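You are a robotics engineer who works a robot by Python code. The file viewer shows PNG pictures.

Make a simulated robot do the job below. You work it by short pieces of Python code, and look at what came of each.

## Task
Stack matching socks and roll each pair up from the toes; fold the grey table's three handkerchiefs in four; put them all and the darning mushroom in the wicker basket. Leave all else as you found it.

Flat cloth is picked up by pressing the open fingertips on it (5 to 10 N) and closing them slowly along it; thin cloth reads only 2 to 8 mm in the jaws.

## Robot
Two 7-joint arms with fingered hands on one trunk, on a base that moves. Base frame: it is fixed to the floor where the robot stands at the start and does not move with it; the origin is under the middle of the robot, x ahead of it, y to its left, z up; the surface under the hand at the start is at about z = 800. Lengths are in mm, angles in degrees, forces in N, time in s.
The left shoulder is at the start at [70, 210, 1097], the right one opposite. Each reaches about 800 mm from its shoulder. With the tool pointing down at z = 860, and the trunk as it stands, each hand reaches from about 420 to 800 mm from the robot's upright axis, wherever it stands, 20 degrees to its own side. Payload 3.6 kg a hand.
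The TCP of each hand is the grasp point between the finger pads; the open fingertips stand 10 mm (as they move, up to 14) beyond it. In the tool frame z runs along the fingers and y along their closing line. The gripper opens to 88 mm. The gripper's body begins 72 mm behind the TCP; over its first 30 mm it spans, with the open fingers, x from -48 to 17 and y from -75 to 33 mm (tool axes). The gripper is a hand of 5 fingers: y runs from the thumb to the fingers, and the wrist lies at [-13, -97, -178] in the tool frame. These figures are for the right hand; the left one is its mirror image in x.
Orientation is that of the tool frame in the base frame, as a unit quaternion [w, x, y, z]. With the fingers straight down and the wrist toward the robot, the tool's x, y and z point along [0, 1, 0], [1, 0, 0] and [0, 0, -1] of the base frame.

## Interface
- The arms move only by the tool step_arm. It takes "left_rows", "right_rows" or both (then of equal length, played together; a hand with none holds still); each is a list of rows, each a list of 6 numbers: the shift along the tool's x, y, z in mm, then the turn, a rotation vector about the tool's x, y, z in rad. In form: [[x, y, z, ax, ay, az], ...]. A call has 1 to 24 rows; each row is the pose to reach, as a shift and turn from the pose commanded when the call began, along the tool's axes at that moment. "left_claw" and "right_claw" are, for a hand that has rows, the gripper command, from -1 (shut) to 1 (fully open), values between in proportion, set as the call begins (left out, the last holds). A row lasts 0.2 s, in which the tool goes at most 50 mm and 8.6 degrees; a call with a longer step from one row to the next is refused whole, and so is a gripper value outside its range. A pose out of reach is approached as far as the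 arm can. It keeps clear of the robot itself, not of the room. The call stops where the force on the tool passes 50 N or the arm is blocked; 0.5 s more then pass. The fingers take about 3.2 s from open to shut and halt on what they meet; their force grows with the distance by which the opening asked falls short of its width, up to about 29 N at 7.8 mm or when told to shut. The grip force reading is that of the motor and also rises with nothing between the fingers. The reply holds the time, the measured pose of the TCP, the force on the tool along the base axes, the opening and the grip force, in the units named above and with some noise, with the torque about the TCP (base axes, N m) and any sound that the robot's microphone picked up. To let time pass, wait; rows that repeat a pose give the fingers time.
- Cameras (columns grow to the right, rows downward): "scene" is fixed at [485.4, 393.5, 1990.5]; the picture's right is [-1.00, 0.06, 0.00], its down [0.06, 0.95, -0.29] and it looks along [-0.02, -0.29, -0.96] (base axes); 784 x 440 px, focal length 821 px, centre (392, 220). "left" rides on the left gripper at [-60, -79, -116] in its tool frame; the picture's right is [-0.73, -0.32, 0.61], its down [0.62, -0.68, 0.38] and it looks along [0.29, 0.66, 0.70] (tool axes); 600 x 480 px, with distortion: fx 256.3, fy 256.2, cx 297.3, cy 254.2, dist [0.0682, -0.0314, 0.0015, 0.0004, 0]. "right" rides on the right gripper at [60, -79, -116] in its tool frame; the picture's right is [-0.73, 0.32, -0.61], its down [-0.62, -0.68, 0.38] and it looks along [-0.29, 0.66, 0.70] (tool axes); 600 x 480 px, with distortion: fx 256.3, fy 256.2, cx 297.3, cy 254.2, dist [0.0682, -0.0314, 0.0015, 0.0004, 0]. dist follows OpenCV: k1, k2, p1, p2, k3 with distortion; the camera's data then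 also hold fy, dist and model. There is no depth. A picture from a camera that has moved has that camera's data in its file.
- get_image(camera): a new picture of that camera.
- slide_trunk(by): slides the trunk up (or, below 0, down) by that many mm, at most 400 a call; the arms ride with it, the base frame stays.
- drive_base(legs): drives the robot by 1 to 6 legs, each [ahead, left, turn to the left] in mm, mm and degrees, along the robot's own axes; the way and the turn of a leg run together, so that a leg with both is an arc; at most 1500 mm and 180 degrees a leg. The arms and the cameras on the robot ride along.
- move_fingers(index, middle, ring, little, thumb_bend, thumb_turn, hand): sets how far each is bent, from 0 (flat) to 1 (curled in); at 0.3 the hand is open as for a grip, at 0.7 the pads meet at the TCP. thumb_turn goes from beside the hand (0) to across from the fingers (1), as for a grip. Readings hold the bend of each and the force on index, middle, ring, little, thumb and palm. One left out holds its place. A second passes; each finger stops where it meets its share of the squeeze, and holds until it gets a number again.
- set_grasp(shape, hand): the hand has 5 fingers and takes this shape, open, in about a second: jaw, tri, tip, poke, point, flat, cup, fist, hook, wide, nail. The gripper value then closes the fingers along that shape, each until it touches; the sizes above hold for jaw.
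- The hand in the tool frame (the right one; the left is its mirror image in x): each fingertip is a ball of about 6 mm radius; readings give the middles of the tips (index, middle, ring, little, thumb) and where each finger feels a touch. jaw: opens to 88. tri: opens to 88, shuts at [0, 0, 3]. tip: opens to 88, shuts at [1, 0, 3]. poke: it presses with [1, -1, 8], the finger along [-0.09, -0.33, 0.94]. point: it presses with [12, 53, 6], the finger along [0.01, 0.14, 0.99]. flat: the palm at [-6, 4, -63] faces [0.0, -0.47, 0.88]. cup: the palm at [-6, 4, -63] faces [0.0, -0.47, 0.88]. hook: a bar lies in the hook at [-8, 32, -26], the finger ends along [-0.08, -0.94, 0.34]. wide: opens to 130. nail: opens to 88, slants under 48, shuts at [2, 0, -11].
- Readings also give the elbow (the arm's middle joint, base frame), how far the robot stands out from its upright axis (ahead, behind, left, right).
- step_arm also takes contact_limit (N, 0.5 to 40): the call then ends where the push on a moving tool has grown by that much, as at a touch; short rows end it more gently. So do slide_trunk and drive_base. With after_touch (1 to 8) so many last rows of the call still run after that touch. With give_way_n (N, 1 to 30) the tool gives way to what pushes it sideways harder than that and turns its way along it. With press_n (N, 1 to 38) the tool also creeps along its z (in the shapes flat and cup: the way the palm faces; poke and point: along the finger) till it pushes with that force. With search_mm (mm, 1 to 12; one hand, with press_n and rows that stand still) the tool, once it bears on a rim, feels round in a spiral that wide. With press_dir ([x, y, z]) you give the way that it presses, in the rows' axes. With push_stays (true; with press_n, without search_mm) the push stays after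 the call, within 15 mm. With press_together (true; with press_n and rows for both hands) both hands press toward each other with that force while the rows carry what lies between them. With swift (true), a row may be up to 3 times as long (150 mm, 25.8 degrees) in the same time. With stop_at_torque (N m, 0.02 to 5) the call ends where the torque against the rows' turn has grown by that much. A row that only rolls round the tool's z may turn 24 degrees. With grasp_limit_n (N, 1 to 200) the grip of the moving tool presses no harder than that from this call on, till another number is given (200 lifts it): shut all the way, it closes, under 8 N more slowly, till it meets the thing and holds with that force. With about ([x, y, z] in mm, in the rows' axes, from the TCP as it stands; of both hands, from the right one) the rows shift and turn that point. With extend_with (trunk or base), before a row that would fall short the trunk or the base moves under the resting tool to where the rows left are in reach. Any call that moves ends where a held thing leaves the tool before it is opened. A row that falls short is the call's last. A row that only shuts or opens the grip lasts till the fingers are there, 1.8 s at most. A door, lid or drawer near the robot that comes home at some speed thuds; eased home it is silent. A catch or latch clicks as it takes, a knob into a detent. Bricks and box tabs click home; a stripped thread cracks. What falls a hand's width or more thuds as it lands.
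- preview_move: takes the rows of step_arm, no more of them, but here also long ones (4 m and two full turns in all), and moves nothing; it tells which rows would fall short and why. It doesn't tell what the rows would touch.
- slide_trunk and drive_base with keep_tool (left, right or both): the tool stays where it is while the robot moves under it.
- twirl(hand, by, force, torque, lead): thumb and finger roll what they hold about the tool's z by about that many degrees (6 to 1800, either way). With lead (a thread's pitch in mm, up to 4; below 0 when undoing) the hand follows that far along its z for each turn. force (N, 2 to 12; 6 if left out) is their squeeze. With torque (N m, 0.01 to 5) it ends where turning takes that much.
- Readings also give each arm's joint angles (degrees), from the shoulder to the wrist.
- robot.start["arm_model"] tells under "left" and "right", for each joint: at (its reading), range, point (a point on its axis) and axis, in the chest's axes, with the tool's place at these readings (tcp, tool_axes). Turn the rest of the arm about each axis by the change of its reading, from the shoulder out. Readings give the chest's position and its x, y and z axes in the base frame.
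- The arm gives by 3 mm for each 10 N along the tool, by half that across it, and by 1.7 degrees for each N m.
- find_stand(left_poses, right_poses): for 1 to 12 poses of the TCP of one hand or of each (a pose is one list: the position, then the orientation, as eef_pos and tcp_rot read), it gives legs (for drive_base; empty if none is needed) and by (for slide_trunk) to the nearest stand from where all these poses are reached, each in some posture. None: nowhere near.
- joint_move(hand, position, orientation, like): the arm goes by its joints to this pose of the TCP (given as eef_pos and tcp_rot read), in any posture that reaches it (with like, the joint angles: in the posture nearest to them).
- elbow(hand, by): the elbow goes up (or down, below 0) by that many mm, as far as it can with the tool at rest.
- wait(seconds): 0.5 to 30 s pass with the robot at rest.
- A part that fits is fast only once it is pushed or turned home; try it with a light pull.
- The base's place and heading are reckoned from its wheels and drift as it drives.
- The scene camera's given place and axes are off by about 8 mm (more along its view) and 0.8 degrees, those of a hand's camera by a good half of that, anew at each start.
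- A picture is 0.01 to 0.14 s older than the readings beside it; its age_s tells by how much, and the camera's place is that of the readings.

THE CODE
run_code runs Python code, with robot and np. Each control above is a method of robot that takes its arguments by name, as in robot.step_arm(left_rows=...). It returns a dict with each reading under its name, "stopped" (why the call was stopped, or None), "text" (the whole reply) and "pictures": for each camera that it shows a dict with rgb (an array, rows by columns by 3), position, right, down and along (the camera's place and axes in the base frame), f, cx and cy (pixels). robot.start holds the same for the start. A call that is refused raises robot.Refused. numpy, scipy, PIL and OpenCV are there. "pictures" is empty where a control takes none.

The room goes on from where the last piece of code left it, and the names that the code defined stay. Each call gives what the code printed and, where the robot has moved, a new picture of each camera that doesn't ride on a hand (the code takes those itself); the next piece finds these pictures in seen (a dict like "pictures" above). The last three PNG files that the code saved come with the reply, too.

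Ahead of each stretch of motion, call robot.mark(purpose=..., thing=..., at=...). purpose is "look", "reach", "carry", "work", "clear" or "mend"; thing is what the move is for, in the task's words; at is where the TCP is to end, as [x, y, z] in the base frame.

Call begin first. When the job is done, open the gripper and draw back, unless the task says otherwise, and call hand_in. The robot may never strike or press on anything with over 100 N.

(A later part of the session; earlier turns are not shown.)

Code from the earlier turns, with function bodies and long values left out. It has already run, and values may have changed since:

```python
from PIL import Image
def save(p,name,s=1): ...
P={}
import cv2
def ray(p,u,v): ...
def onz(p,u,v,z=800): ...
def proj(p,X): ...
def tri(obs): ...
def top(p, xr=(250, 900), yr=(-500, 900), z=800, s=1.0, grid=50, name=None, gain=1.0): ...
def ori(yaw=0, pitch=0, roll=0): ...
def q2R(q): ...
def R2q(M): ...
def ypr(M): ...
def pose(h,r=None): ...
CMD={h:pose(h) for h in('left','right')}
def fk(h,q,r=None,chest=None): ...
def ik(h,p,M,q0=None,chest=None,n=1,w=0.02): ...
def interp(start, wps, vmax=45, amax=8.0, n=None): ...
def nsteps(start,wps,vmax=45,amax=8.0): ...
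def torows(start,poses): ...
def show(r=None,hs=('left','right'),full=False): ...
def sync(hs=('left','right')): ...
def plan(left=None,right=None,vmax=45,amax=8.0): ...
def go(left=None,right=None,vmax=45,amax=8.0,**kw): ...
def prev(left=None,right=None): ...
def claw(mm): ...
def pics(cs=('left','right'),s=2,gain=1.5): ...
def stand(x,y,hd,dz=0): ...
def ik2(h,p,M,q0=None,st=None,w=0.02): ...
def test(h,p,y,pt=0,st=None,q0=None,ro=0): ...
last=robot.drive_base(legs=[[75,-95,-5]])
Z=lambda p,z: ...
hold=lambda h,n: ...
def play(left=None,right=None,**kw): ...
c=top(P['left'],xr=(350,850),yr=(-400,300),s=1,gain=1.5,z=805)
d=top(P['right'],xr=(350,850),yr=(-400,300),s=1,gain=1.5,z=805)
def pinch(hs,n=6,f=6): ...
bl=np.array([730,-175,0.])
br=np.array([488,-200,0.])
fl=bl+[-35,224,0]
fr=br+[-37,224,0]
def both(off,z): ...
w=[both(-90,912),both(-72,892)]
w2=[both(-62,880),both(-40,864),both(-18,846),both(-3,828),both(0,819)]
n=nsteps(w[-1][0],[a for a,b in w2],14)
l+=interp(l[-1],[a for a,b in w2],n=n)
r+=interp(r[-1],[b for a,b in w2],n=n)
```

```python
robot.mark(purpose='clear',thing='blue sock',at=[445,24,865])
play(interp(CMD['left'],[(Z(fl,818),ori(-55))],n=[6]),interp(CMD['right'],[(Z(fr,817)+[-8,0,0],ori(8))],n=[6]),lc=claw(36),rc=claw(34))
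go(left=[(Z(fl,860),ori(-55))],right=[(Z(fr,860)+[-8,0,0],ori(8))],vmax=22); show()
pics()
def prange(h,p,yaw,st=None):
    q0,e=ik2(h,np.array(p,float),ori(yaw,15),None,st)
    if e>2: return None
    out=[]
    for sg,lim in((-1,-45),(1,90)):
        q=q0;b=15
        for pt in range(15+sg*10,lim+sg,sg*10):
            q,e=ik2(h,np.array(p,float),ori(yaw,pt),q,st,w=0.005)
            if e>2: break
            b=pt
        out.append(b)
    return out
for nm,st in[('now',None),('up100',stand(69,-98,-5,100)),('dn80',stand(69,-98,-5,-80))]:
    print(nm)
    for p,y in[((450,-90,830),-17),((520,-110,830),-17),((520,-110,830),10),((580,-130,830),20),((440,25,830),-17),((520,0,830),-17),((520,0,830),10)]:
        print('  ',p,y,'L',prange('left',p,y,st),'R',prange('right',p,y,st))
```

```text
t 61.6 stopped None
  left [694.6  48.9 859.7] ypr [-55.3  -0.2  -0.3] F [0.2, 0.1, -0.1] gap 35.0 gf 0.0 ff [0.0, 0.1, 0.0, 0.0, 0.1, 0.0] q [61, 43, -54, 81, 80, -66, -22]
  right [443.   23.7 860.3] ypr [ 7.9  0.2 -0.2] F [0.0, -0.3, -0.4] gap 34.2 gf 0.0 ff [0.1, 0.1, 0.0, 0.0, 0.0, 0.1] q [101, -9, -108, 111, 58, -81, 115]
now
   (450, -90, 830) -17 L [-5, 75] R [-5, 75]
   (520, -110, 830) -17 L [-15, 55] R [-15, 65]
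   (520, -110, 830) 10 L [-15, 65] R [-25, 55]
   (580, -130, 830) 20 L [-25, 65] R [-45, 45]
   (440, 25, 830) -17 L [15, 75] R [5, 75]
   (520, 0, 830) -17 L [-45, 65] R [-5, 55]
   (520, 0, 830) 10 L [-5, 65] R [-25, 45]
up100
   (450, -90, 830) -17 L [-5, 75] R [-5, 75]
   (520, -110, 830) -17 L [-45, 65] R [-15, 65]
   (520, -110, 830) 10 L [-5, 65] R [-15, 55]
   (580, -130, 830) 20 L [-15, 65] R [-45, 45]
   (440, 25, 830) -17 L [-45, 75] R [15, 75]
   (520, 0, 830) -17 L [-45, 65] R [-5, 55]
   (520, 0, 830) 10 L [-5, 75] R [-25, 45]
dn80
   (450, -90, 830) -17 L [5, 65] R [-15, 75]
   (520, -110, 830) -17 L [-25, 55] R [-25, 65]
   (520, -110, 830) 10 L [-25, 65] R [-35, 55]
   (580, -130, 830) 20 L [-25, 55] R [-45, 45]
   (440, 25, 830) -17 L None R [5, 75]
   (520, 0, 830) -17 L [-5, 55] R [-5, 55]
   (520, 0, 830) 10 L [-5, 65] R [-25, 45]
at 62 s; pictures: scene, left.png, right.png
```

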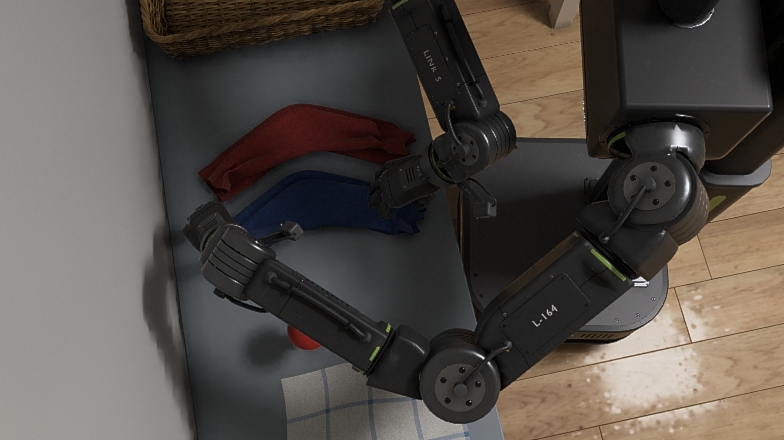

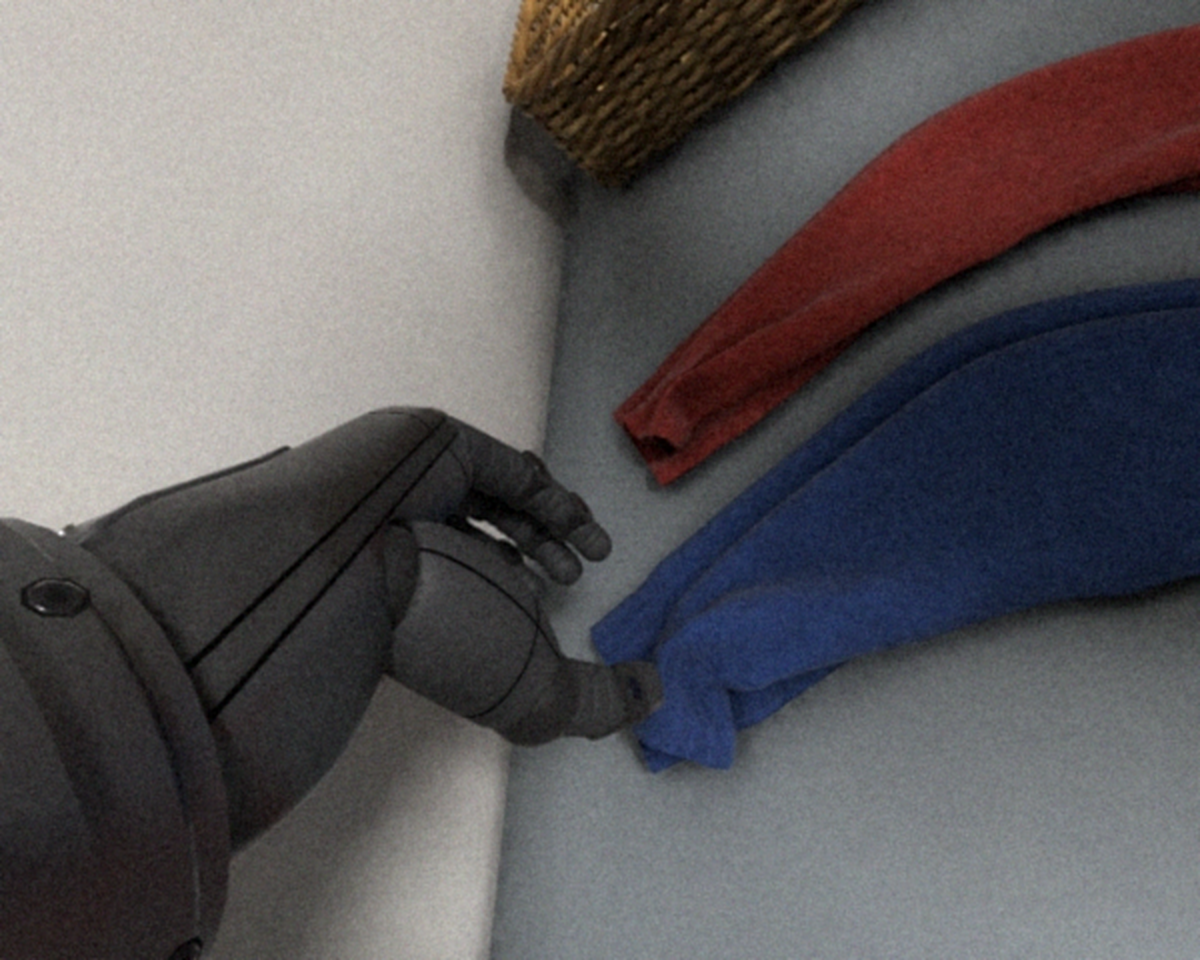

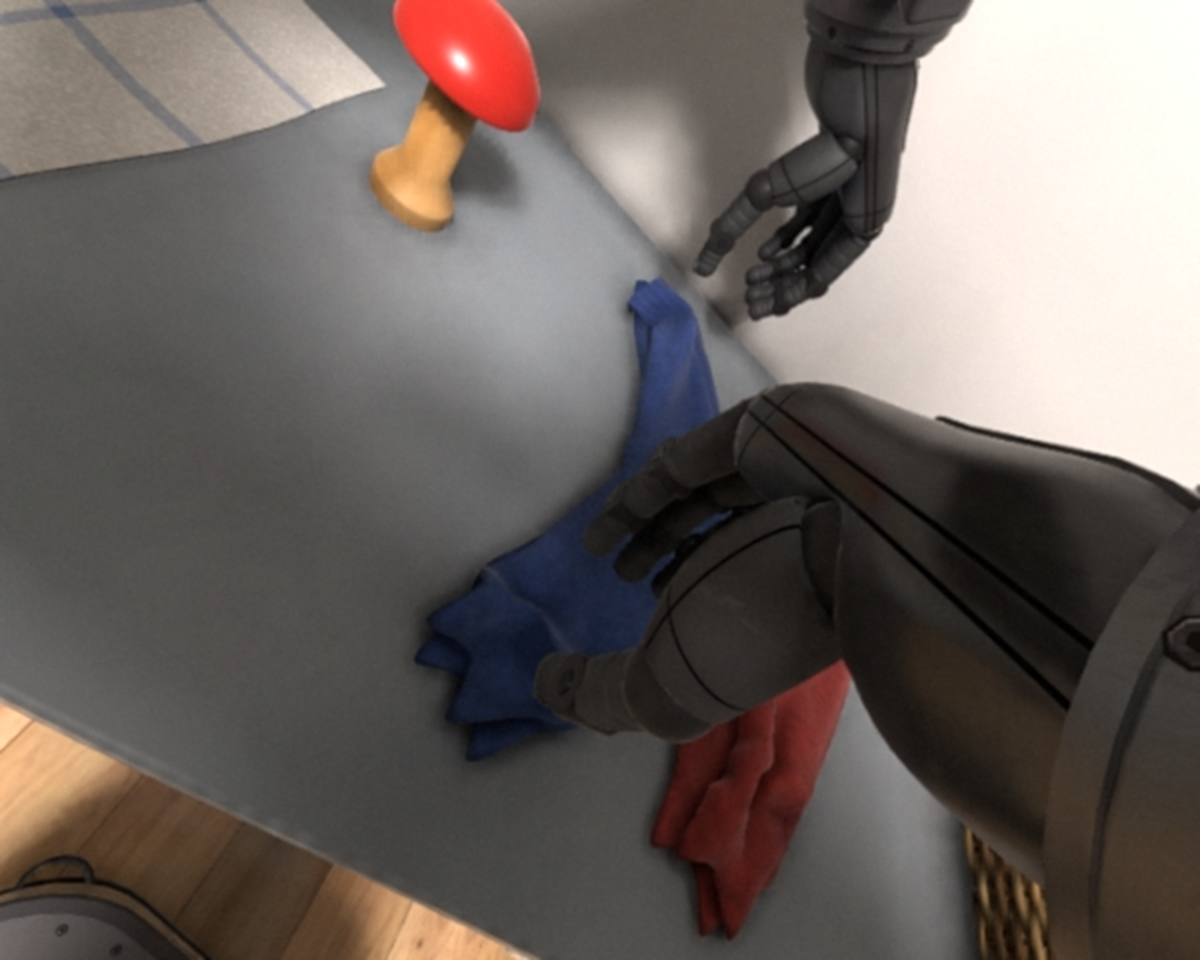

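```python
def prange(h,p,yaw,st=None,q00=None):
    q0,e=ik2(h,np.array(p,float),ori(yaw,15),q00,st)
    if e>2: return None
    out=[]
    for sg,lim in((-1,-45),(1,95)):
        q=q0;b=15
        for pt in range(15+sg*10,lim+sg,sg*10):
            q,e=ik2(h,np.array(p,float),ori(yaw,pt),q,st,w=0.005)
            if e>2: break
            b=pt
        out.append(b)
    return out
st=stand(0,0,0)
q00=[90,20,-110,110,60,-60,80]
for yw in(-17,0,20,40):
    print('yaw',yw)
    for a in(380,440,500):
        print('  ',a,[(l,prange('right',(a,l,830),yw,st,q00)) for l in(50,-50,-150,-250)])
```

```text
yaw -17
   380 [(50, [-5, 85]), (-50, [-5, 85]), (-150, [15, 75]), (-250, [15, 65])]
   440 [(50, [-15, 65]), (-50, [-15, 75]), (-150, [-5, 65]), (-250, [-5, 65])]
   500 [(50, [-15, 55]), (-50, [-15, 65]), (-150, [-15, 55]), (-250, [-15, 55])]
yaw 0
   380 [(50, [-15, 75]), (-50, [-15, 75]), (-150, [15, 75]), (-250, [15, 65])]
   440 [(50, [-15, 65]), (-50, [-15, 65]), (-150, [-15, 65]), (-250, [-45, 65])]
   500 [(50, [-25, 55]), (-50, [-25, 55]), (-150, [-45, 55]), (-250, [-45, 55])]
yaw 20
   380 [(50, [-15, 65]), (-50, [-5, 65]), (-150, [15, 65]), (-250, [5, 65])]
   440 [(50, [-25, 55]), (-50, [-45, 65]), (-150, [-45, 65]), (-250, [-45, 65])]
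   500 [(50, [-45, 45]), (-50, [-45, 55]), (-150, [-45, 55]), (-250, [-45, 55])]
yaw 40
   380 [(50, [-45, 55]), (-50, [-5, 65]), (-150, [5, 65]), (-250, [-45, 65])]
   440 [(50, [-45, 55]), (-50, [-45, 55]), (-150, [-45, 65]), (-250, [-45, 65])]
   500 [(50, [-45, 45]), (-50, [-45, 55]), (-150, [-45, 55]), (-250, [-45, 55])]
at 62 s; pictures: none, as the robot has not moved
```

```python
for u,v in[(416,658),(472,758),(428,621),(450,722),(462,672),(478,575)]: print(np.round(onz(P['right'],u/2,v/2,805)))
U=lambda yaw: np.array([np.cos(np.radians(yaw)),np.sin(np.radians(yaw)),0.])
tp=np.array([433,25,0.])
lw=[(np.array([640,120,930.]),ori(-65,-8)),(np.array([500,190,920.]),ori(-85,-22)),(np.array([480,195,880.]),ori(-88,-28))]
l=interp(CMD['left'],lw,40); r=interp(CMD['right'],[(Z(tp,830),ori(-10,6))],15)
print(prev(l,r+[r[-1]]*(len(l)-len(r))))
print(prev(None,[(Z(tp,811),ori(-10,3)),(Z(tp,850)+30*U(-17),ori(-14,30)),(Z(tp,830)+85*U(-17),ori(-17,60))]))
```

```text
[420.  43. 805.]
[409.   8. 805.]
[432.  48. 805.]
[413.  21. 805.]
[427.  27. 805.]
[458.  45. 805.]
every row is in reach
left fingertips at the last pose, as now bent (base frame): [[476.0, 171.0, 888.0], [490.0, 172.0, 889.0], [504.0, 174.0, 892.0], [517.0, 177.0, 901.0], [480.0, 215.0, 866.0]]
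right fingertips at the last pose, as now bent (base frame): [[457.0, 26.0, 825.0], [454.0, 13.0, 824.0], [452.0, -1.0, 827.0], [453.0, -15.0, 837.0], [410.0, 30.0, 830.0]]
every row is in reach
right fingertips at the last pose, as now bent (base frame): [[525.0, 3.0, 808.0], [521.0, -10.0, 808.0], [519.0, -25.0, 810.0], [524.0, -40.0, 813.0], [502.0, 5.0, 850.0]]
at 62 s; pictures: scene
```

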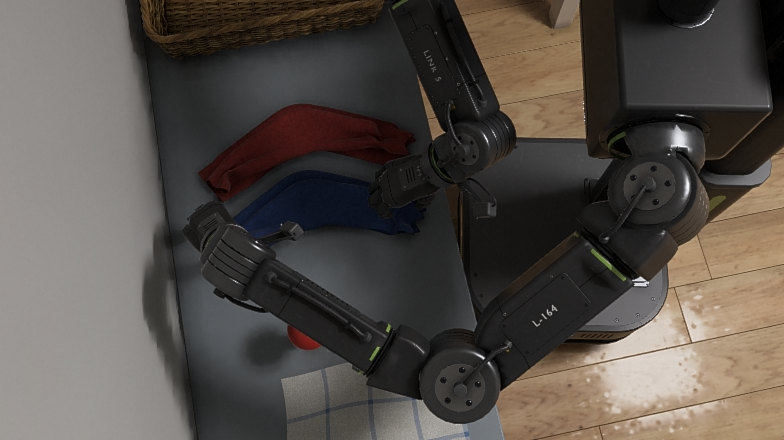

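```python
robot.mark(purpose='reach',thing='blue socks',at=[434,24,811])
tp=np.array([434,24,0.])
lw=[(np.array([655,105,940.]),ori(-65,-8)),(np.array([500,190,935.]),ori(-85,-22)),(np.array([480,200,885.]),ori(-88,-28))]
l=interp(CMD['left'],lw,40); r=interp(CMD['right'],[(Z(tp,828),ori(-8,-2))],8)
print(prev(l,r+[r[-1]]*(len(l)-len(r))))
play(l,r); show(); pics()
```

```text
every row is in reach
left fingertips at the last pose, as now bent (base frame): [[476.0, 176.0, 893.0], [490.0, 177.0, 894.0], [504.0, 179.0, 897.0], [517.0, 182.0, 906.0], [480.0, 220.0, 871.0]]
right fingertips at the last pose, as now bent (base frame): [[458.0, 26.0, 826.0], [456.0, 12.0, 826.0], [454.0, -2.0, 829.0], [454.0, -15.0, 839.0], [411.0, 28.0, 825.0]]
t 64.2 stopped None
  left [480.2 200.2 885.3] ypr [-87.9 -28.   -0.1] F [-0.3, 2.6, 0.1] gap 35.0 gf 0.1 ff [0.0, 0.0, 0.0, 0.0, 0.1, 0.1] q [19, 91, -38, 100, 158, -67, -101]
  right [434.5  24.3 828.1] ypr [-7.9 -1.9  0. ] F [-0.1, -0.4, 0.0] gap 34.2 gf 0.0 ff [0.0, 0.0, 0.0, 0.0, 0.0, 0.0] q [107, -20, -116, 106, 66, -81, 136]
at 64 s; pictures: scene, left.png, right.png
```

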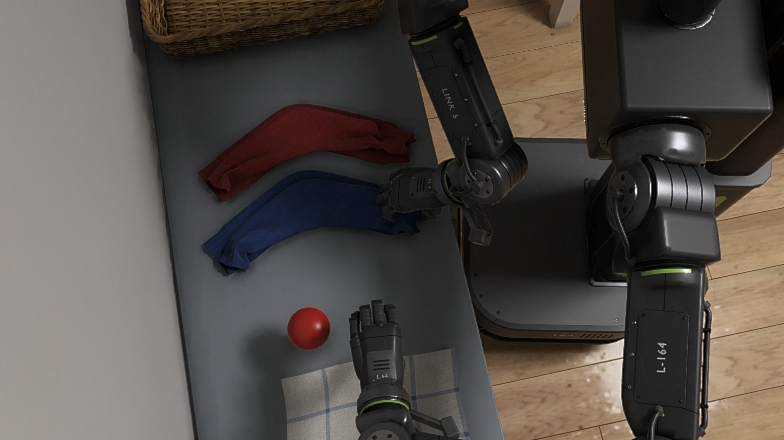

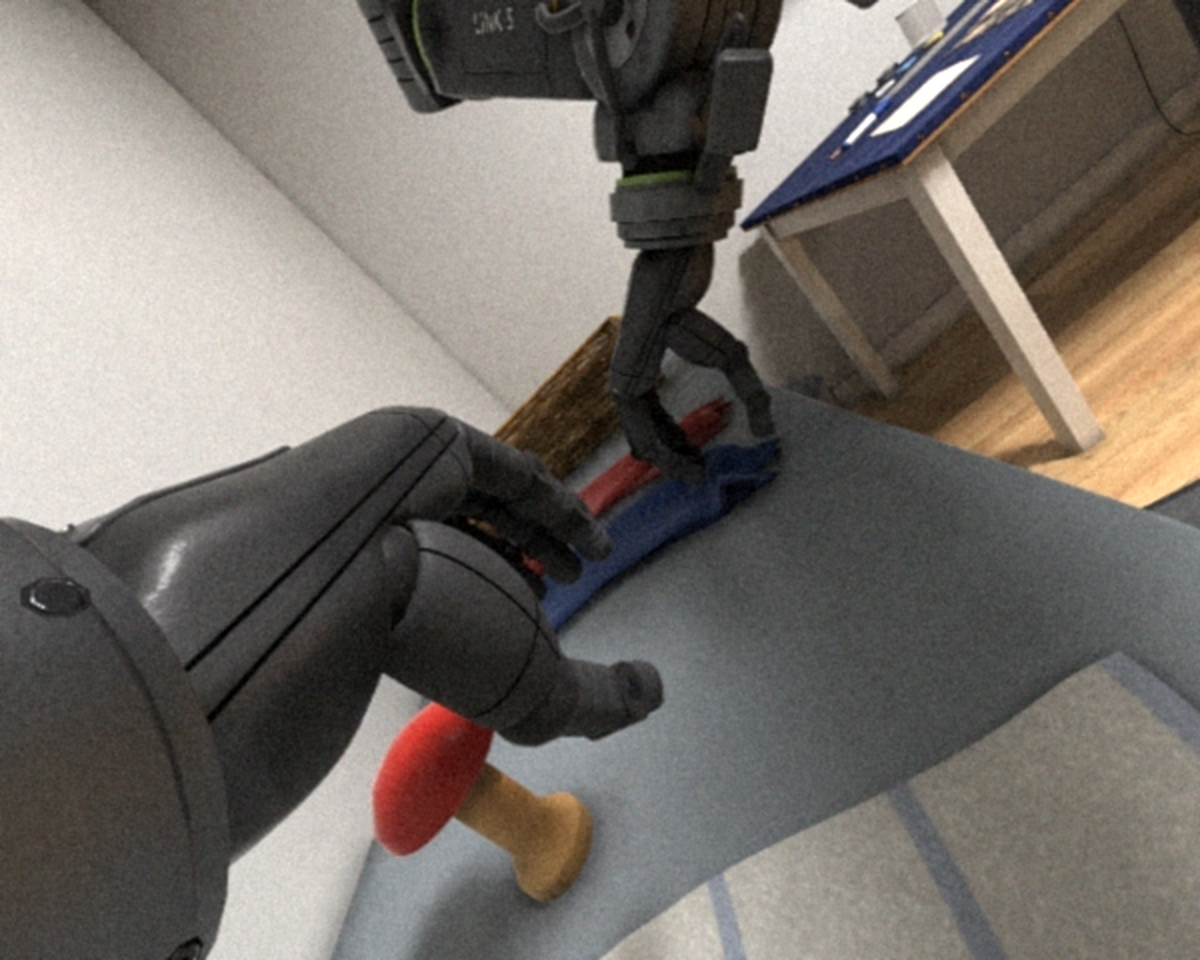

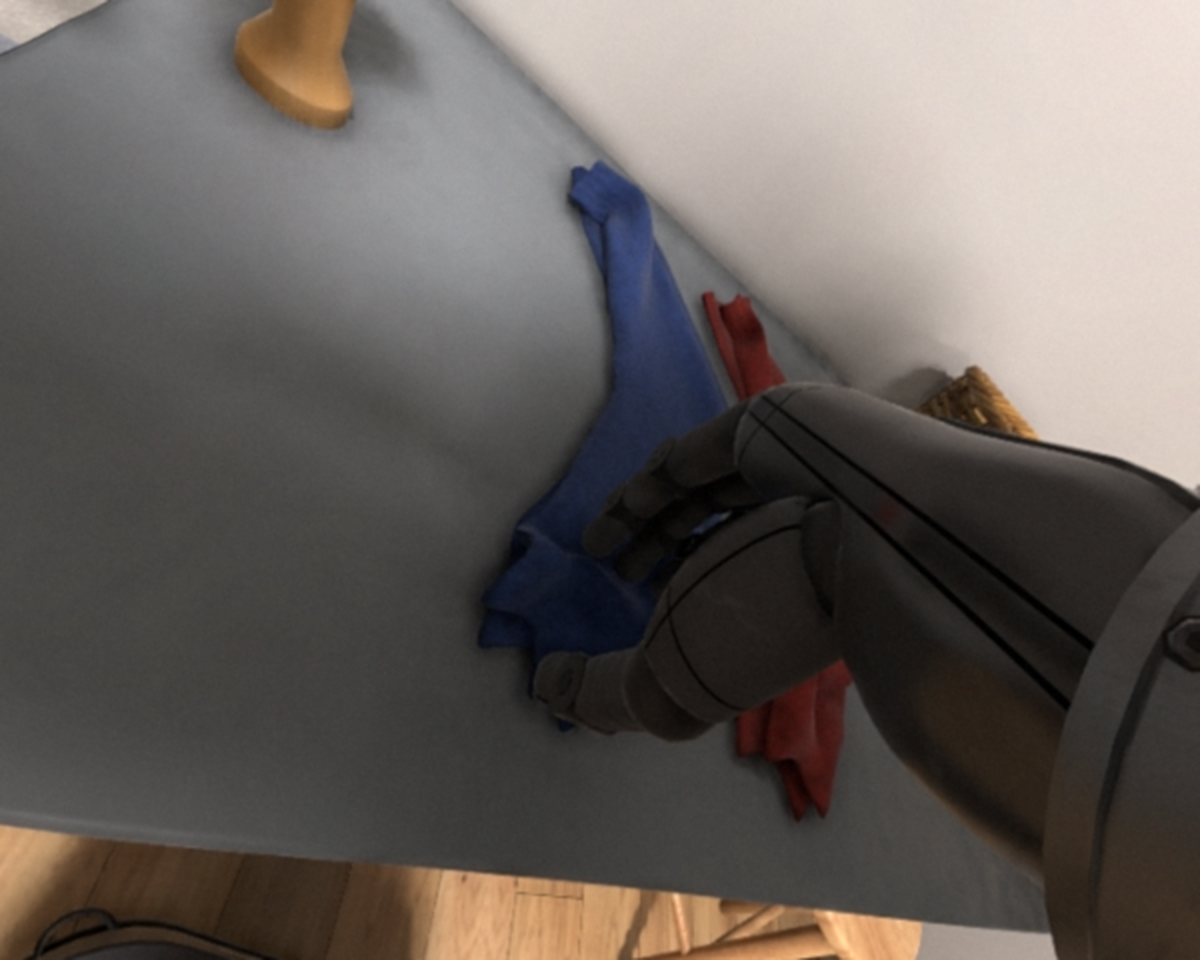

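```python
def view(p,X,half=70,size=600,gain=1.8):
    o=np.array(p['position']); a=np.array(X,float)-o; d=np.linalg.norm(a); a/=d
    r=np.cross(a,[0,0,1.]); r/=np.linalg.norm(r); dn=np.cross(a,r)
    g=np.linspace(-half,half,size); A,B=np.meshgrid(g,g)
    uv=proj(p,np.array(X,float)+A[...,None]*r+B[...,None]*dn).astype(np.float32)
    im=cv2.remap(p['rgb'],uv[...,0],uv[...,1],cv2.INTER_CUBIC)
    return (255*np.clip(im/255.*gain,0,1)**0.8).astype(np.uint8)
def avg(c,n=4):
    ps=[robot.get_image(camera=c)['pictures'][c] for _ in range(n)]
    p=dict(ps[-1]); p['rgb']=np.mean([q['rgb'] for q in ps],0).astype(np.uint8); P[c]=p; return p
def look(X,half=70,name='v.png',n=3,gain=1.8):
    ims=[view(avg(c,n),X,half,520,gain) for c in('left','right','scene')]
    Image.fromarray(np.hstack(ims)).save(name)
go(right=[(Z(tp,811),ori(-8,-2))],vmax=9)
play(None,hold('right',3),press_n=5); show(hs=['right'])
p,M=CMD['right']
play(None,interp(CMD['right'],[(p+12*U(-12),M)],n=[6])+[(p+12*U(-12),M)]*2,rc=-1,press_n=5); show(hs=['right'],full=True)
look(p+12*U(-12),name='v1.png')
robot.mark(purpose='work',thing='blue socks',at=[520,0,830])
p0=pose('right')[0]
go(right=[(Z(p0,830)+4*U(-17),ori(-11,10)),(Z(p0,848)+22*U(-17),ori(-14,26))],vmax=12); show(hs=['right'])
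look(p0+[15,0,15],name='v2.png')
```

```text
t 65.7 stopped None
  right [433.7  24.4 811.5] ypr [-7.9 -2.1 -0. ] F [0.1, 0.3, 4.5] gap 33.8 gf 0.1 ff [0.0, 0.0, 0.1, 0.0, 0.0, 0.0] q [105, -21, -118, 105, 64, -81, 137]
t 67.9 stopped None
  right [445.8  21.9 812.6] ypr [-7.9 -2.1 -0. ] F [0.3, 0.6, 4.7] gap 0.0 gf 29.1 ff [0.0, 0.0, 0.0, 0.0, 0.0, 0.1] q [104, -20, -118, 104, 64, -80, 135]
    tips [[5.4, 1.9, 3.1], [-10.4, 3.3, 4.1], [-23.9, -1.1, -0.3], [-35.2, 0.5, -9.7], [-1.5, -7.7, 4.3]] bend [0.7, 0.71, 0.72, 0.72, 0.7, 1.0] elbow [408.0, -210.0, 1153.0]
t 69.6 stopped None
  right [467.3  14.6 848.5] ypr [-14.2  26.1   0.2] F [-0.7, -0.5, -0.9] gap 0.0 gf 28.7 ff [0.0, 0.0, 0.0, 0.0, 0.1, 0.0] q [94, -5, -103, 92, 83, -80, 108]
at 70 s; pictures: scene, v1.png, v2.png
```

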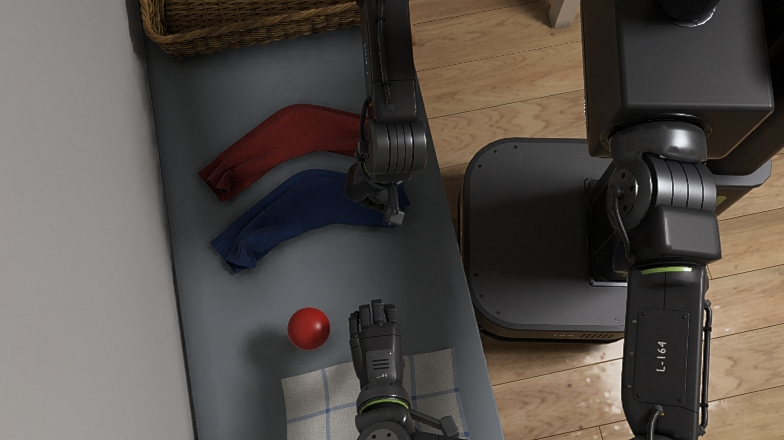

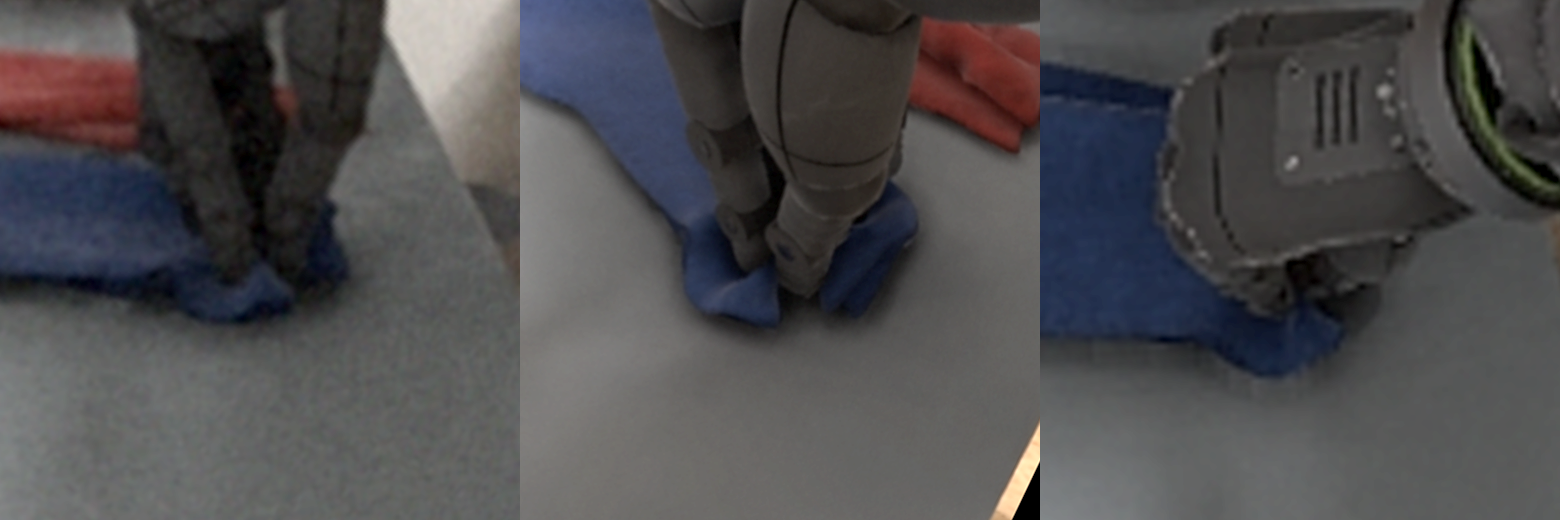

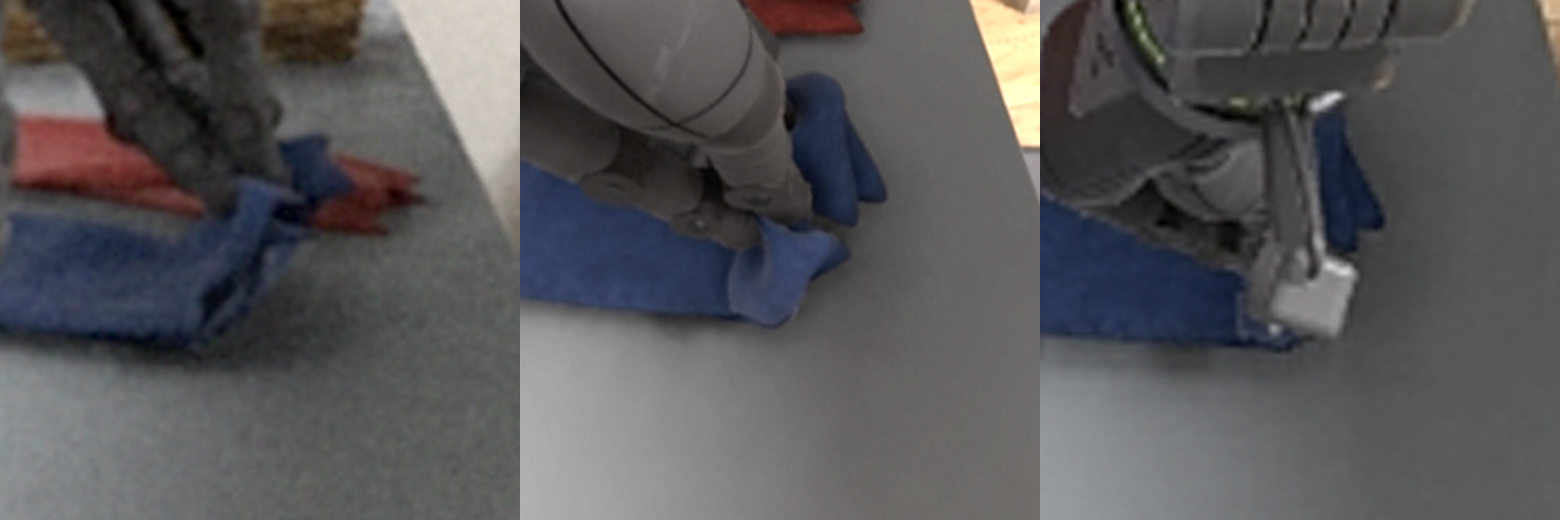

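```python
go(right=[(Z(p0,850)+45*U(-17),ori(-16,42)),(Z(p0,840)+64*U(-17),ori(-17,54)),(Z(p0,827)+70*U(-17),ori(-17,60))],vmax=12); show(hs=['right'])
look(Z(p0,815)+55*U(-17),name='v1.png')
```

```text
t 71.8 stopped None
  right [512.3   2.  826.9] ypr [-16.6  60.    0.2] F [-1.1, -1.8, -0.6] gap 0.0 gf 29.0 ff [0.0, 0.0, 0.0, 0.1, 0.0, 0.0] q [89, -10, -112, 52, 125, -80, 67]
at 72 s; pictures: scene, v1.png
```

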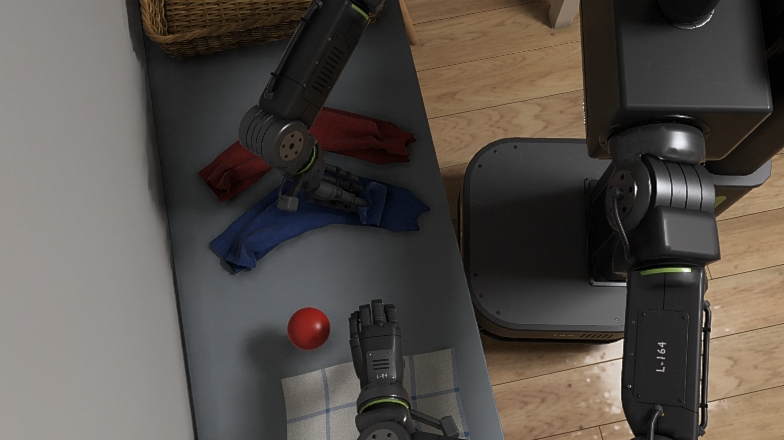

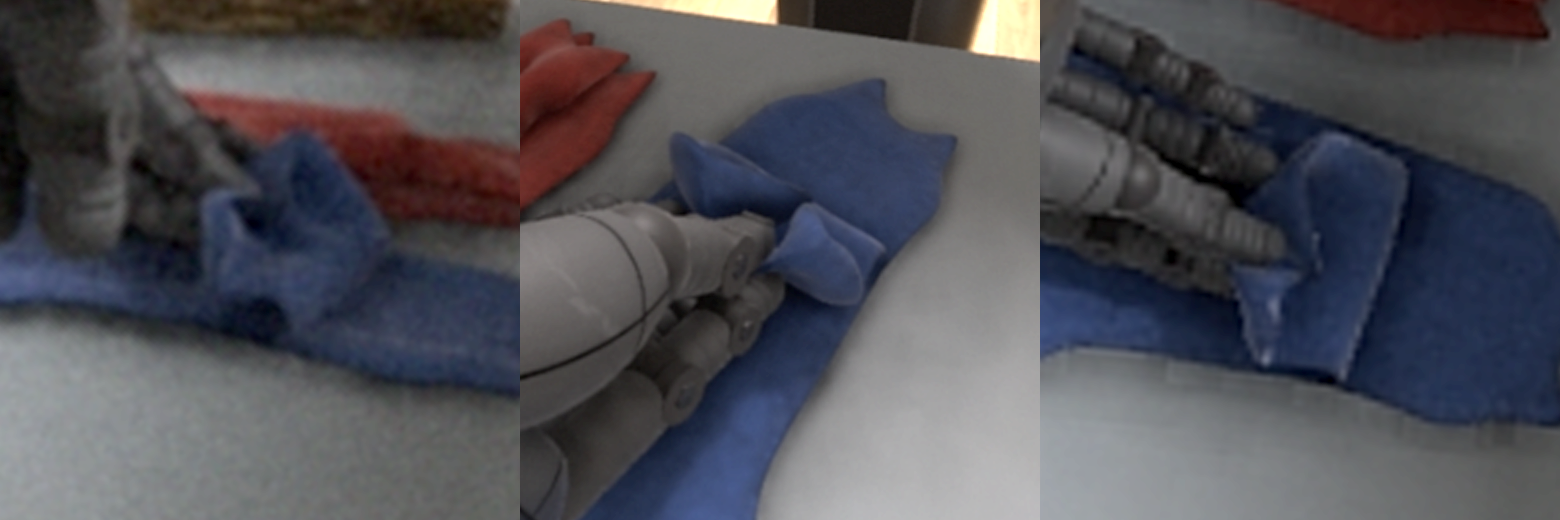

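```python
p1=Z(p0,823)+78*U(-17)
go(right=[(p1,ori(-17,58))],vmax=8); show(hs=['right'])
M=ori(-17,58)
robot.mark(purpose='clear',thing='blue socks',at=(p1-25*M[:,2]+[0,0,15]).tolist())
play(None,interp(CMD['right'],[(p1+[0,0,3],M)],n=[4]),rc=claw(16))
go(right=[(p1-22*M[:,2]+[0,0,8],ori(-17,52)),(Z(p1,872),ori(-15,35))],vmax=12,rc=claw(22)); show(hs=['right'])
look(Z(p0,815)+35*U(-17),name='v1.png',half=80)
```

```text
t 72.7 stopped None
  right [520.6  -1.  822.8] ypr [-17.4  58.   -0.3] F [-1.6, -1.4, -0.8] gap 0.0 gf 29.2 ff [0.0, 0.0, 0.0, 0.0, 0.0, 0.0] q [89, -10, -112, 52, 124, -80, 67]
t 75.8 stopped None
  right [519.8  -1.2 872.7] ypr [-14.7  35.2   0.5] F [-0.4, -0.7, -0.7] gap 24.3 gf 0.0 ff [0.0, 0.0, 0.0, 0.0, 0.0, 0.1] q [98, -4, -104, 77, 99, -77, 89]
at 76 s; pictures: scene, v1.png
```

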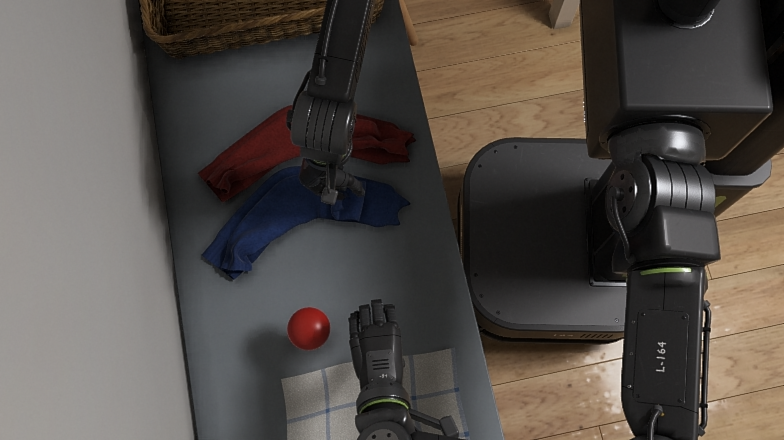

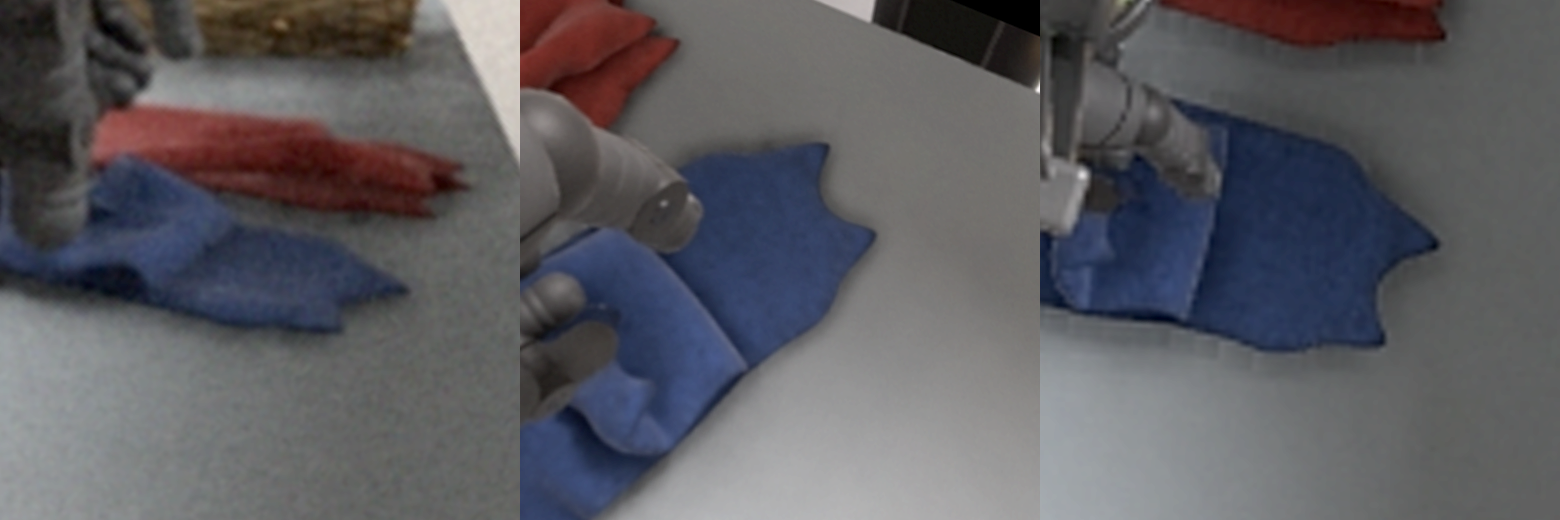

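```python
def tops(xr,yr,s=2,z=808,cs=('scene','right','left'),name='m.png',gain=1.7,grid=25):
    Image.fromarray(np.hstack([top(P[c],xr,yr,z,s,grid=grid,gain=gain) for c in cs])).save(name)
tops((400,800),(-130,120),s=2.1,grid=50)
pics(('right',))
```

```text
at 76 s; pictures: m.png, right.png
```

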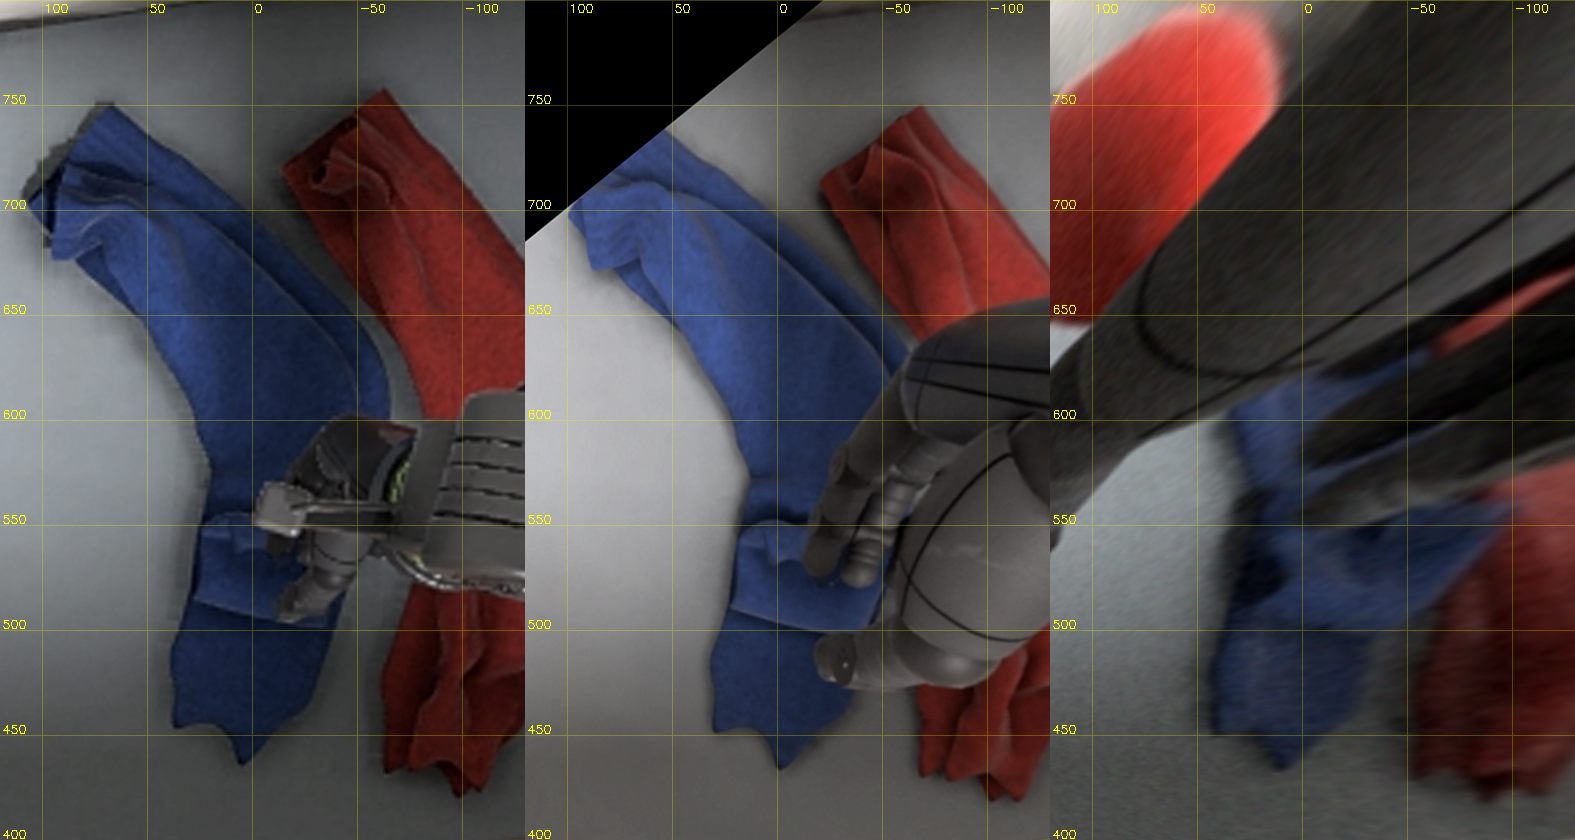

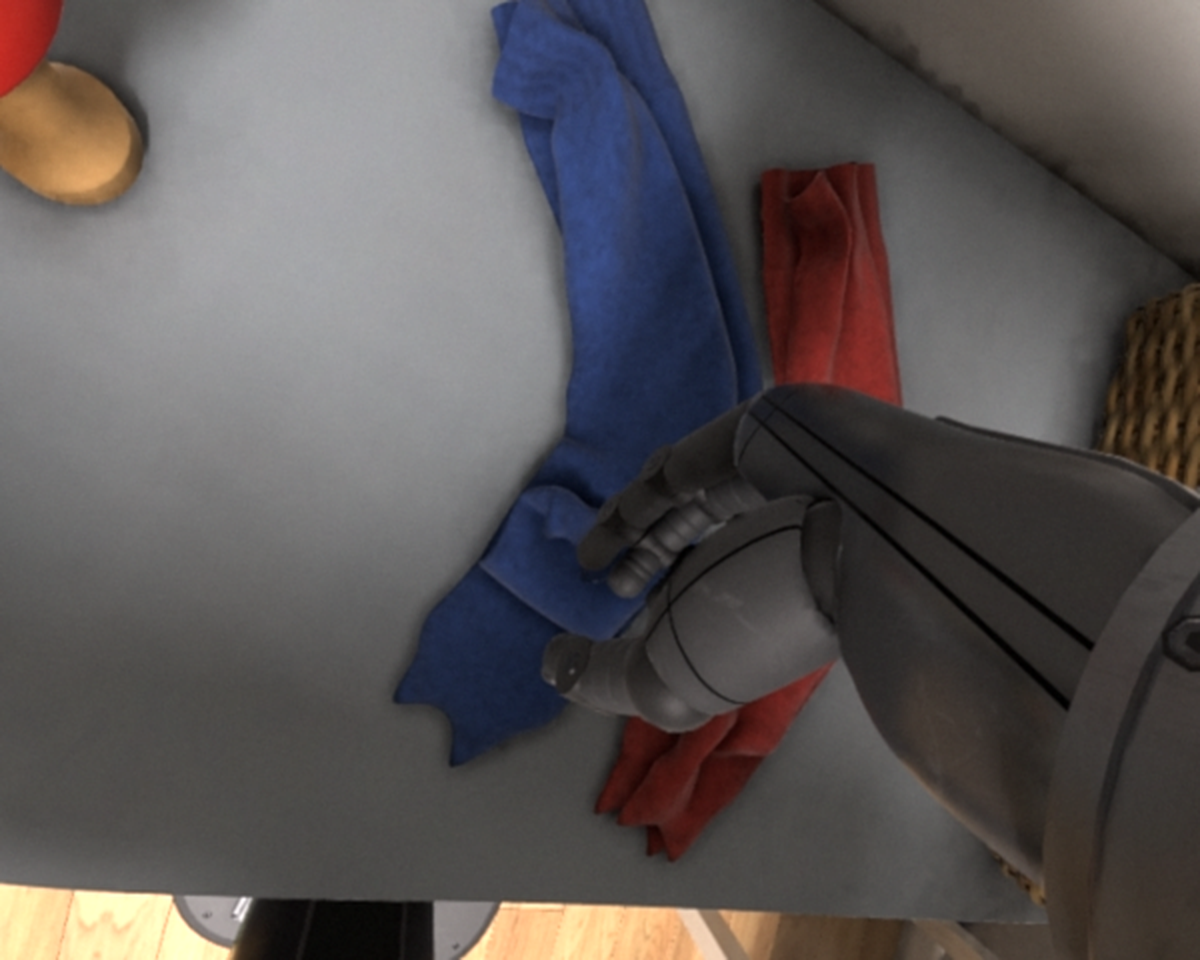

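```python
robot.mark(purpose='reach',thing='blue socks',at=[459,13,811])
tp=np.array([459,14,0.])
go(right=[(Z(tp,850)+[10,0,0],ori(-11,8)),(Z(tp,826),ori(-10,-1))],vmax=25)
go(right=[(Z(tp,810.5),ori(-10,-1))],vmax=9)
play(None,hold('right',3),press_n=5); show(hs=['right'])
p,M=CMD['right']
play(None,interp(CMD['right'],[(p+6*U(-12),M)],n=[4])+[(p+6*U(-12),M)]*2,rc=-1,press_n=5); show(hs=['right'])
robot.mark(purpose='work',thing='blue socks',at=[532,-8,838])
p0=pose('right')[0]
go(right=[(Z(p0,830)+5*U(-15),ori(-12,8)),(Z(p0,848)+25*U(-15),ori(-14,24)),(Z(p0,850)+48*U(-15),ori(-15,38)),(Z(p0,840)+68*U(-15),ori(-15,48))],vmax=12); show(hs=['right'])
look([515,0,820],name='v1.png')
```

```text
t 79.8 stopped None
  right [458.9  14.4 810.9] ypr [-9.9 -1.4 -0.1] F [0.5, -0.7, 6.0] gap 21.7 gf 0.2 ff [0.0, 0.0, 0.1, 0.1, 0.1, 0.0] q [102, -17, -118, 103, 63, -81, 133]
t 81.6 stopped None
  right [464.7  12.4 809.5] ypr [-9.9 -1.2 -0.2] F [-0.2, -0.3, 0.9] gap 0.0 gf 29.1 ff [0.0, 0.0, 0.0, 0.0, 0.0, 0.0] q [102, -17, -118, 102, 63, -80, 132]
t 84.1 stopped None
  right [529.9  -4.1 840.6] ypr [-14.3  48.1   0.9] F [-1.0, -0.9, -1.1] gap 0.0 gf 28.8 ff [0.0, 0.0, 0.1, 0.1, 0.0, 0.1] q [90, -6, -103, 61, 107, -80, 75]
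at 87 s; pictures: scene, v1.png
```

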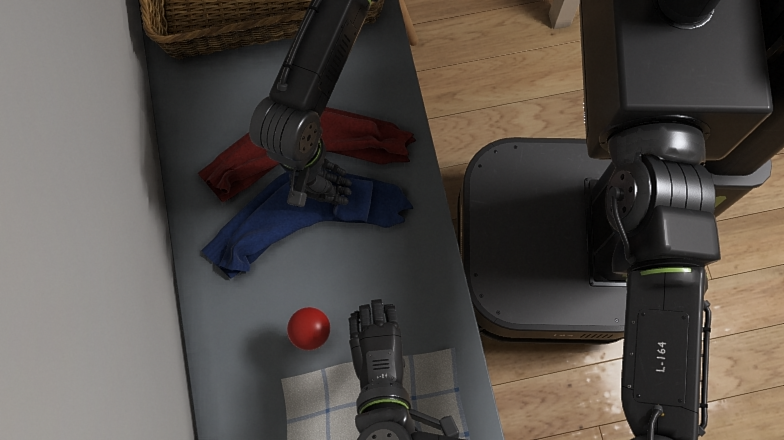

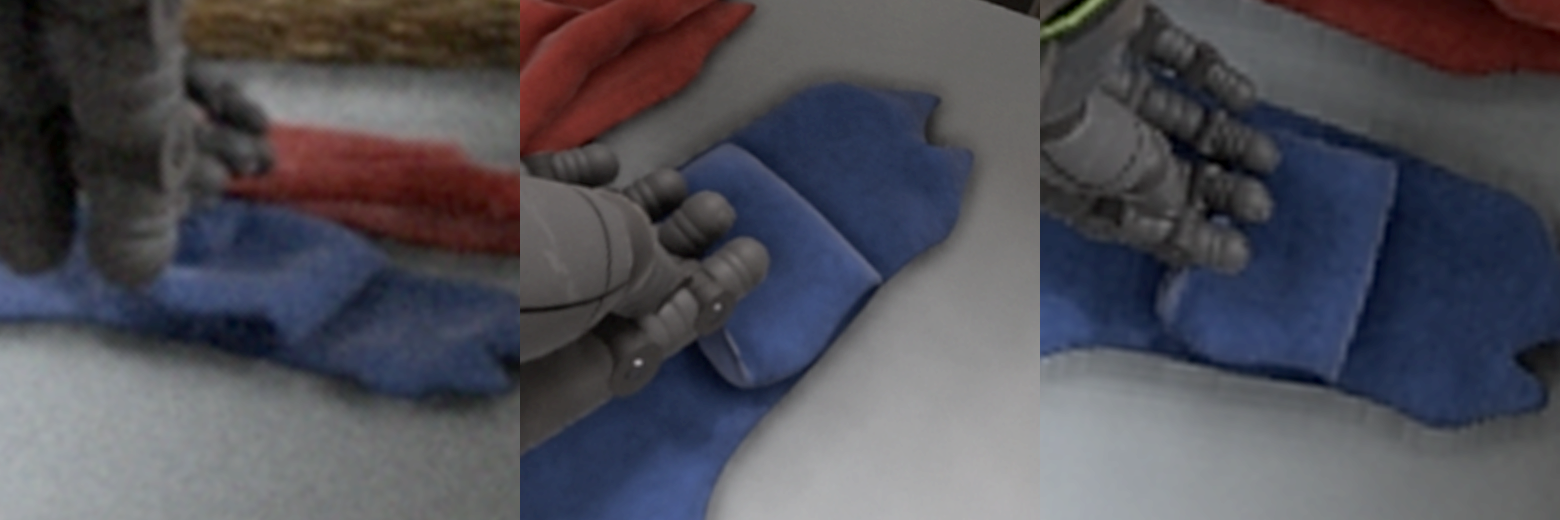

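```python
show(hs=['right'],full=True)
tops((400,650),(-100,100),s=2.6,grid=25)
```

```text
t 84.1 stopped None
  right [529.9  -4.1 840.6] ypr [-14.3  48.1   0.9] F [-1.0, -0.9, -1.1] gap 0.0 gf 28.8 ff [0.0, 0.0, 0.1, 0.1, 0.0, 0.1] q [90, -6, -103, 61, 107, -80, 75]
    tips [[4.9, -3.0, 1.8], [-8.3, -5.9, -1.4], [-23.1, -1.0, 1.0], [-35.2, 0.0, -10.5], [-0.8, 16.9, -7.3]] bend [0.73, 0.75, 0.72, 0.72, 0.74, 1.0] elbow [429.0, -277.0, 1088.0]
at 87 s; pictures: m.png
```

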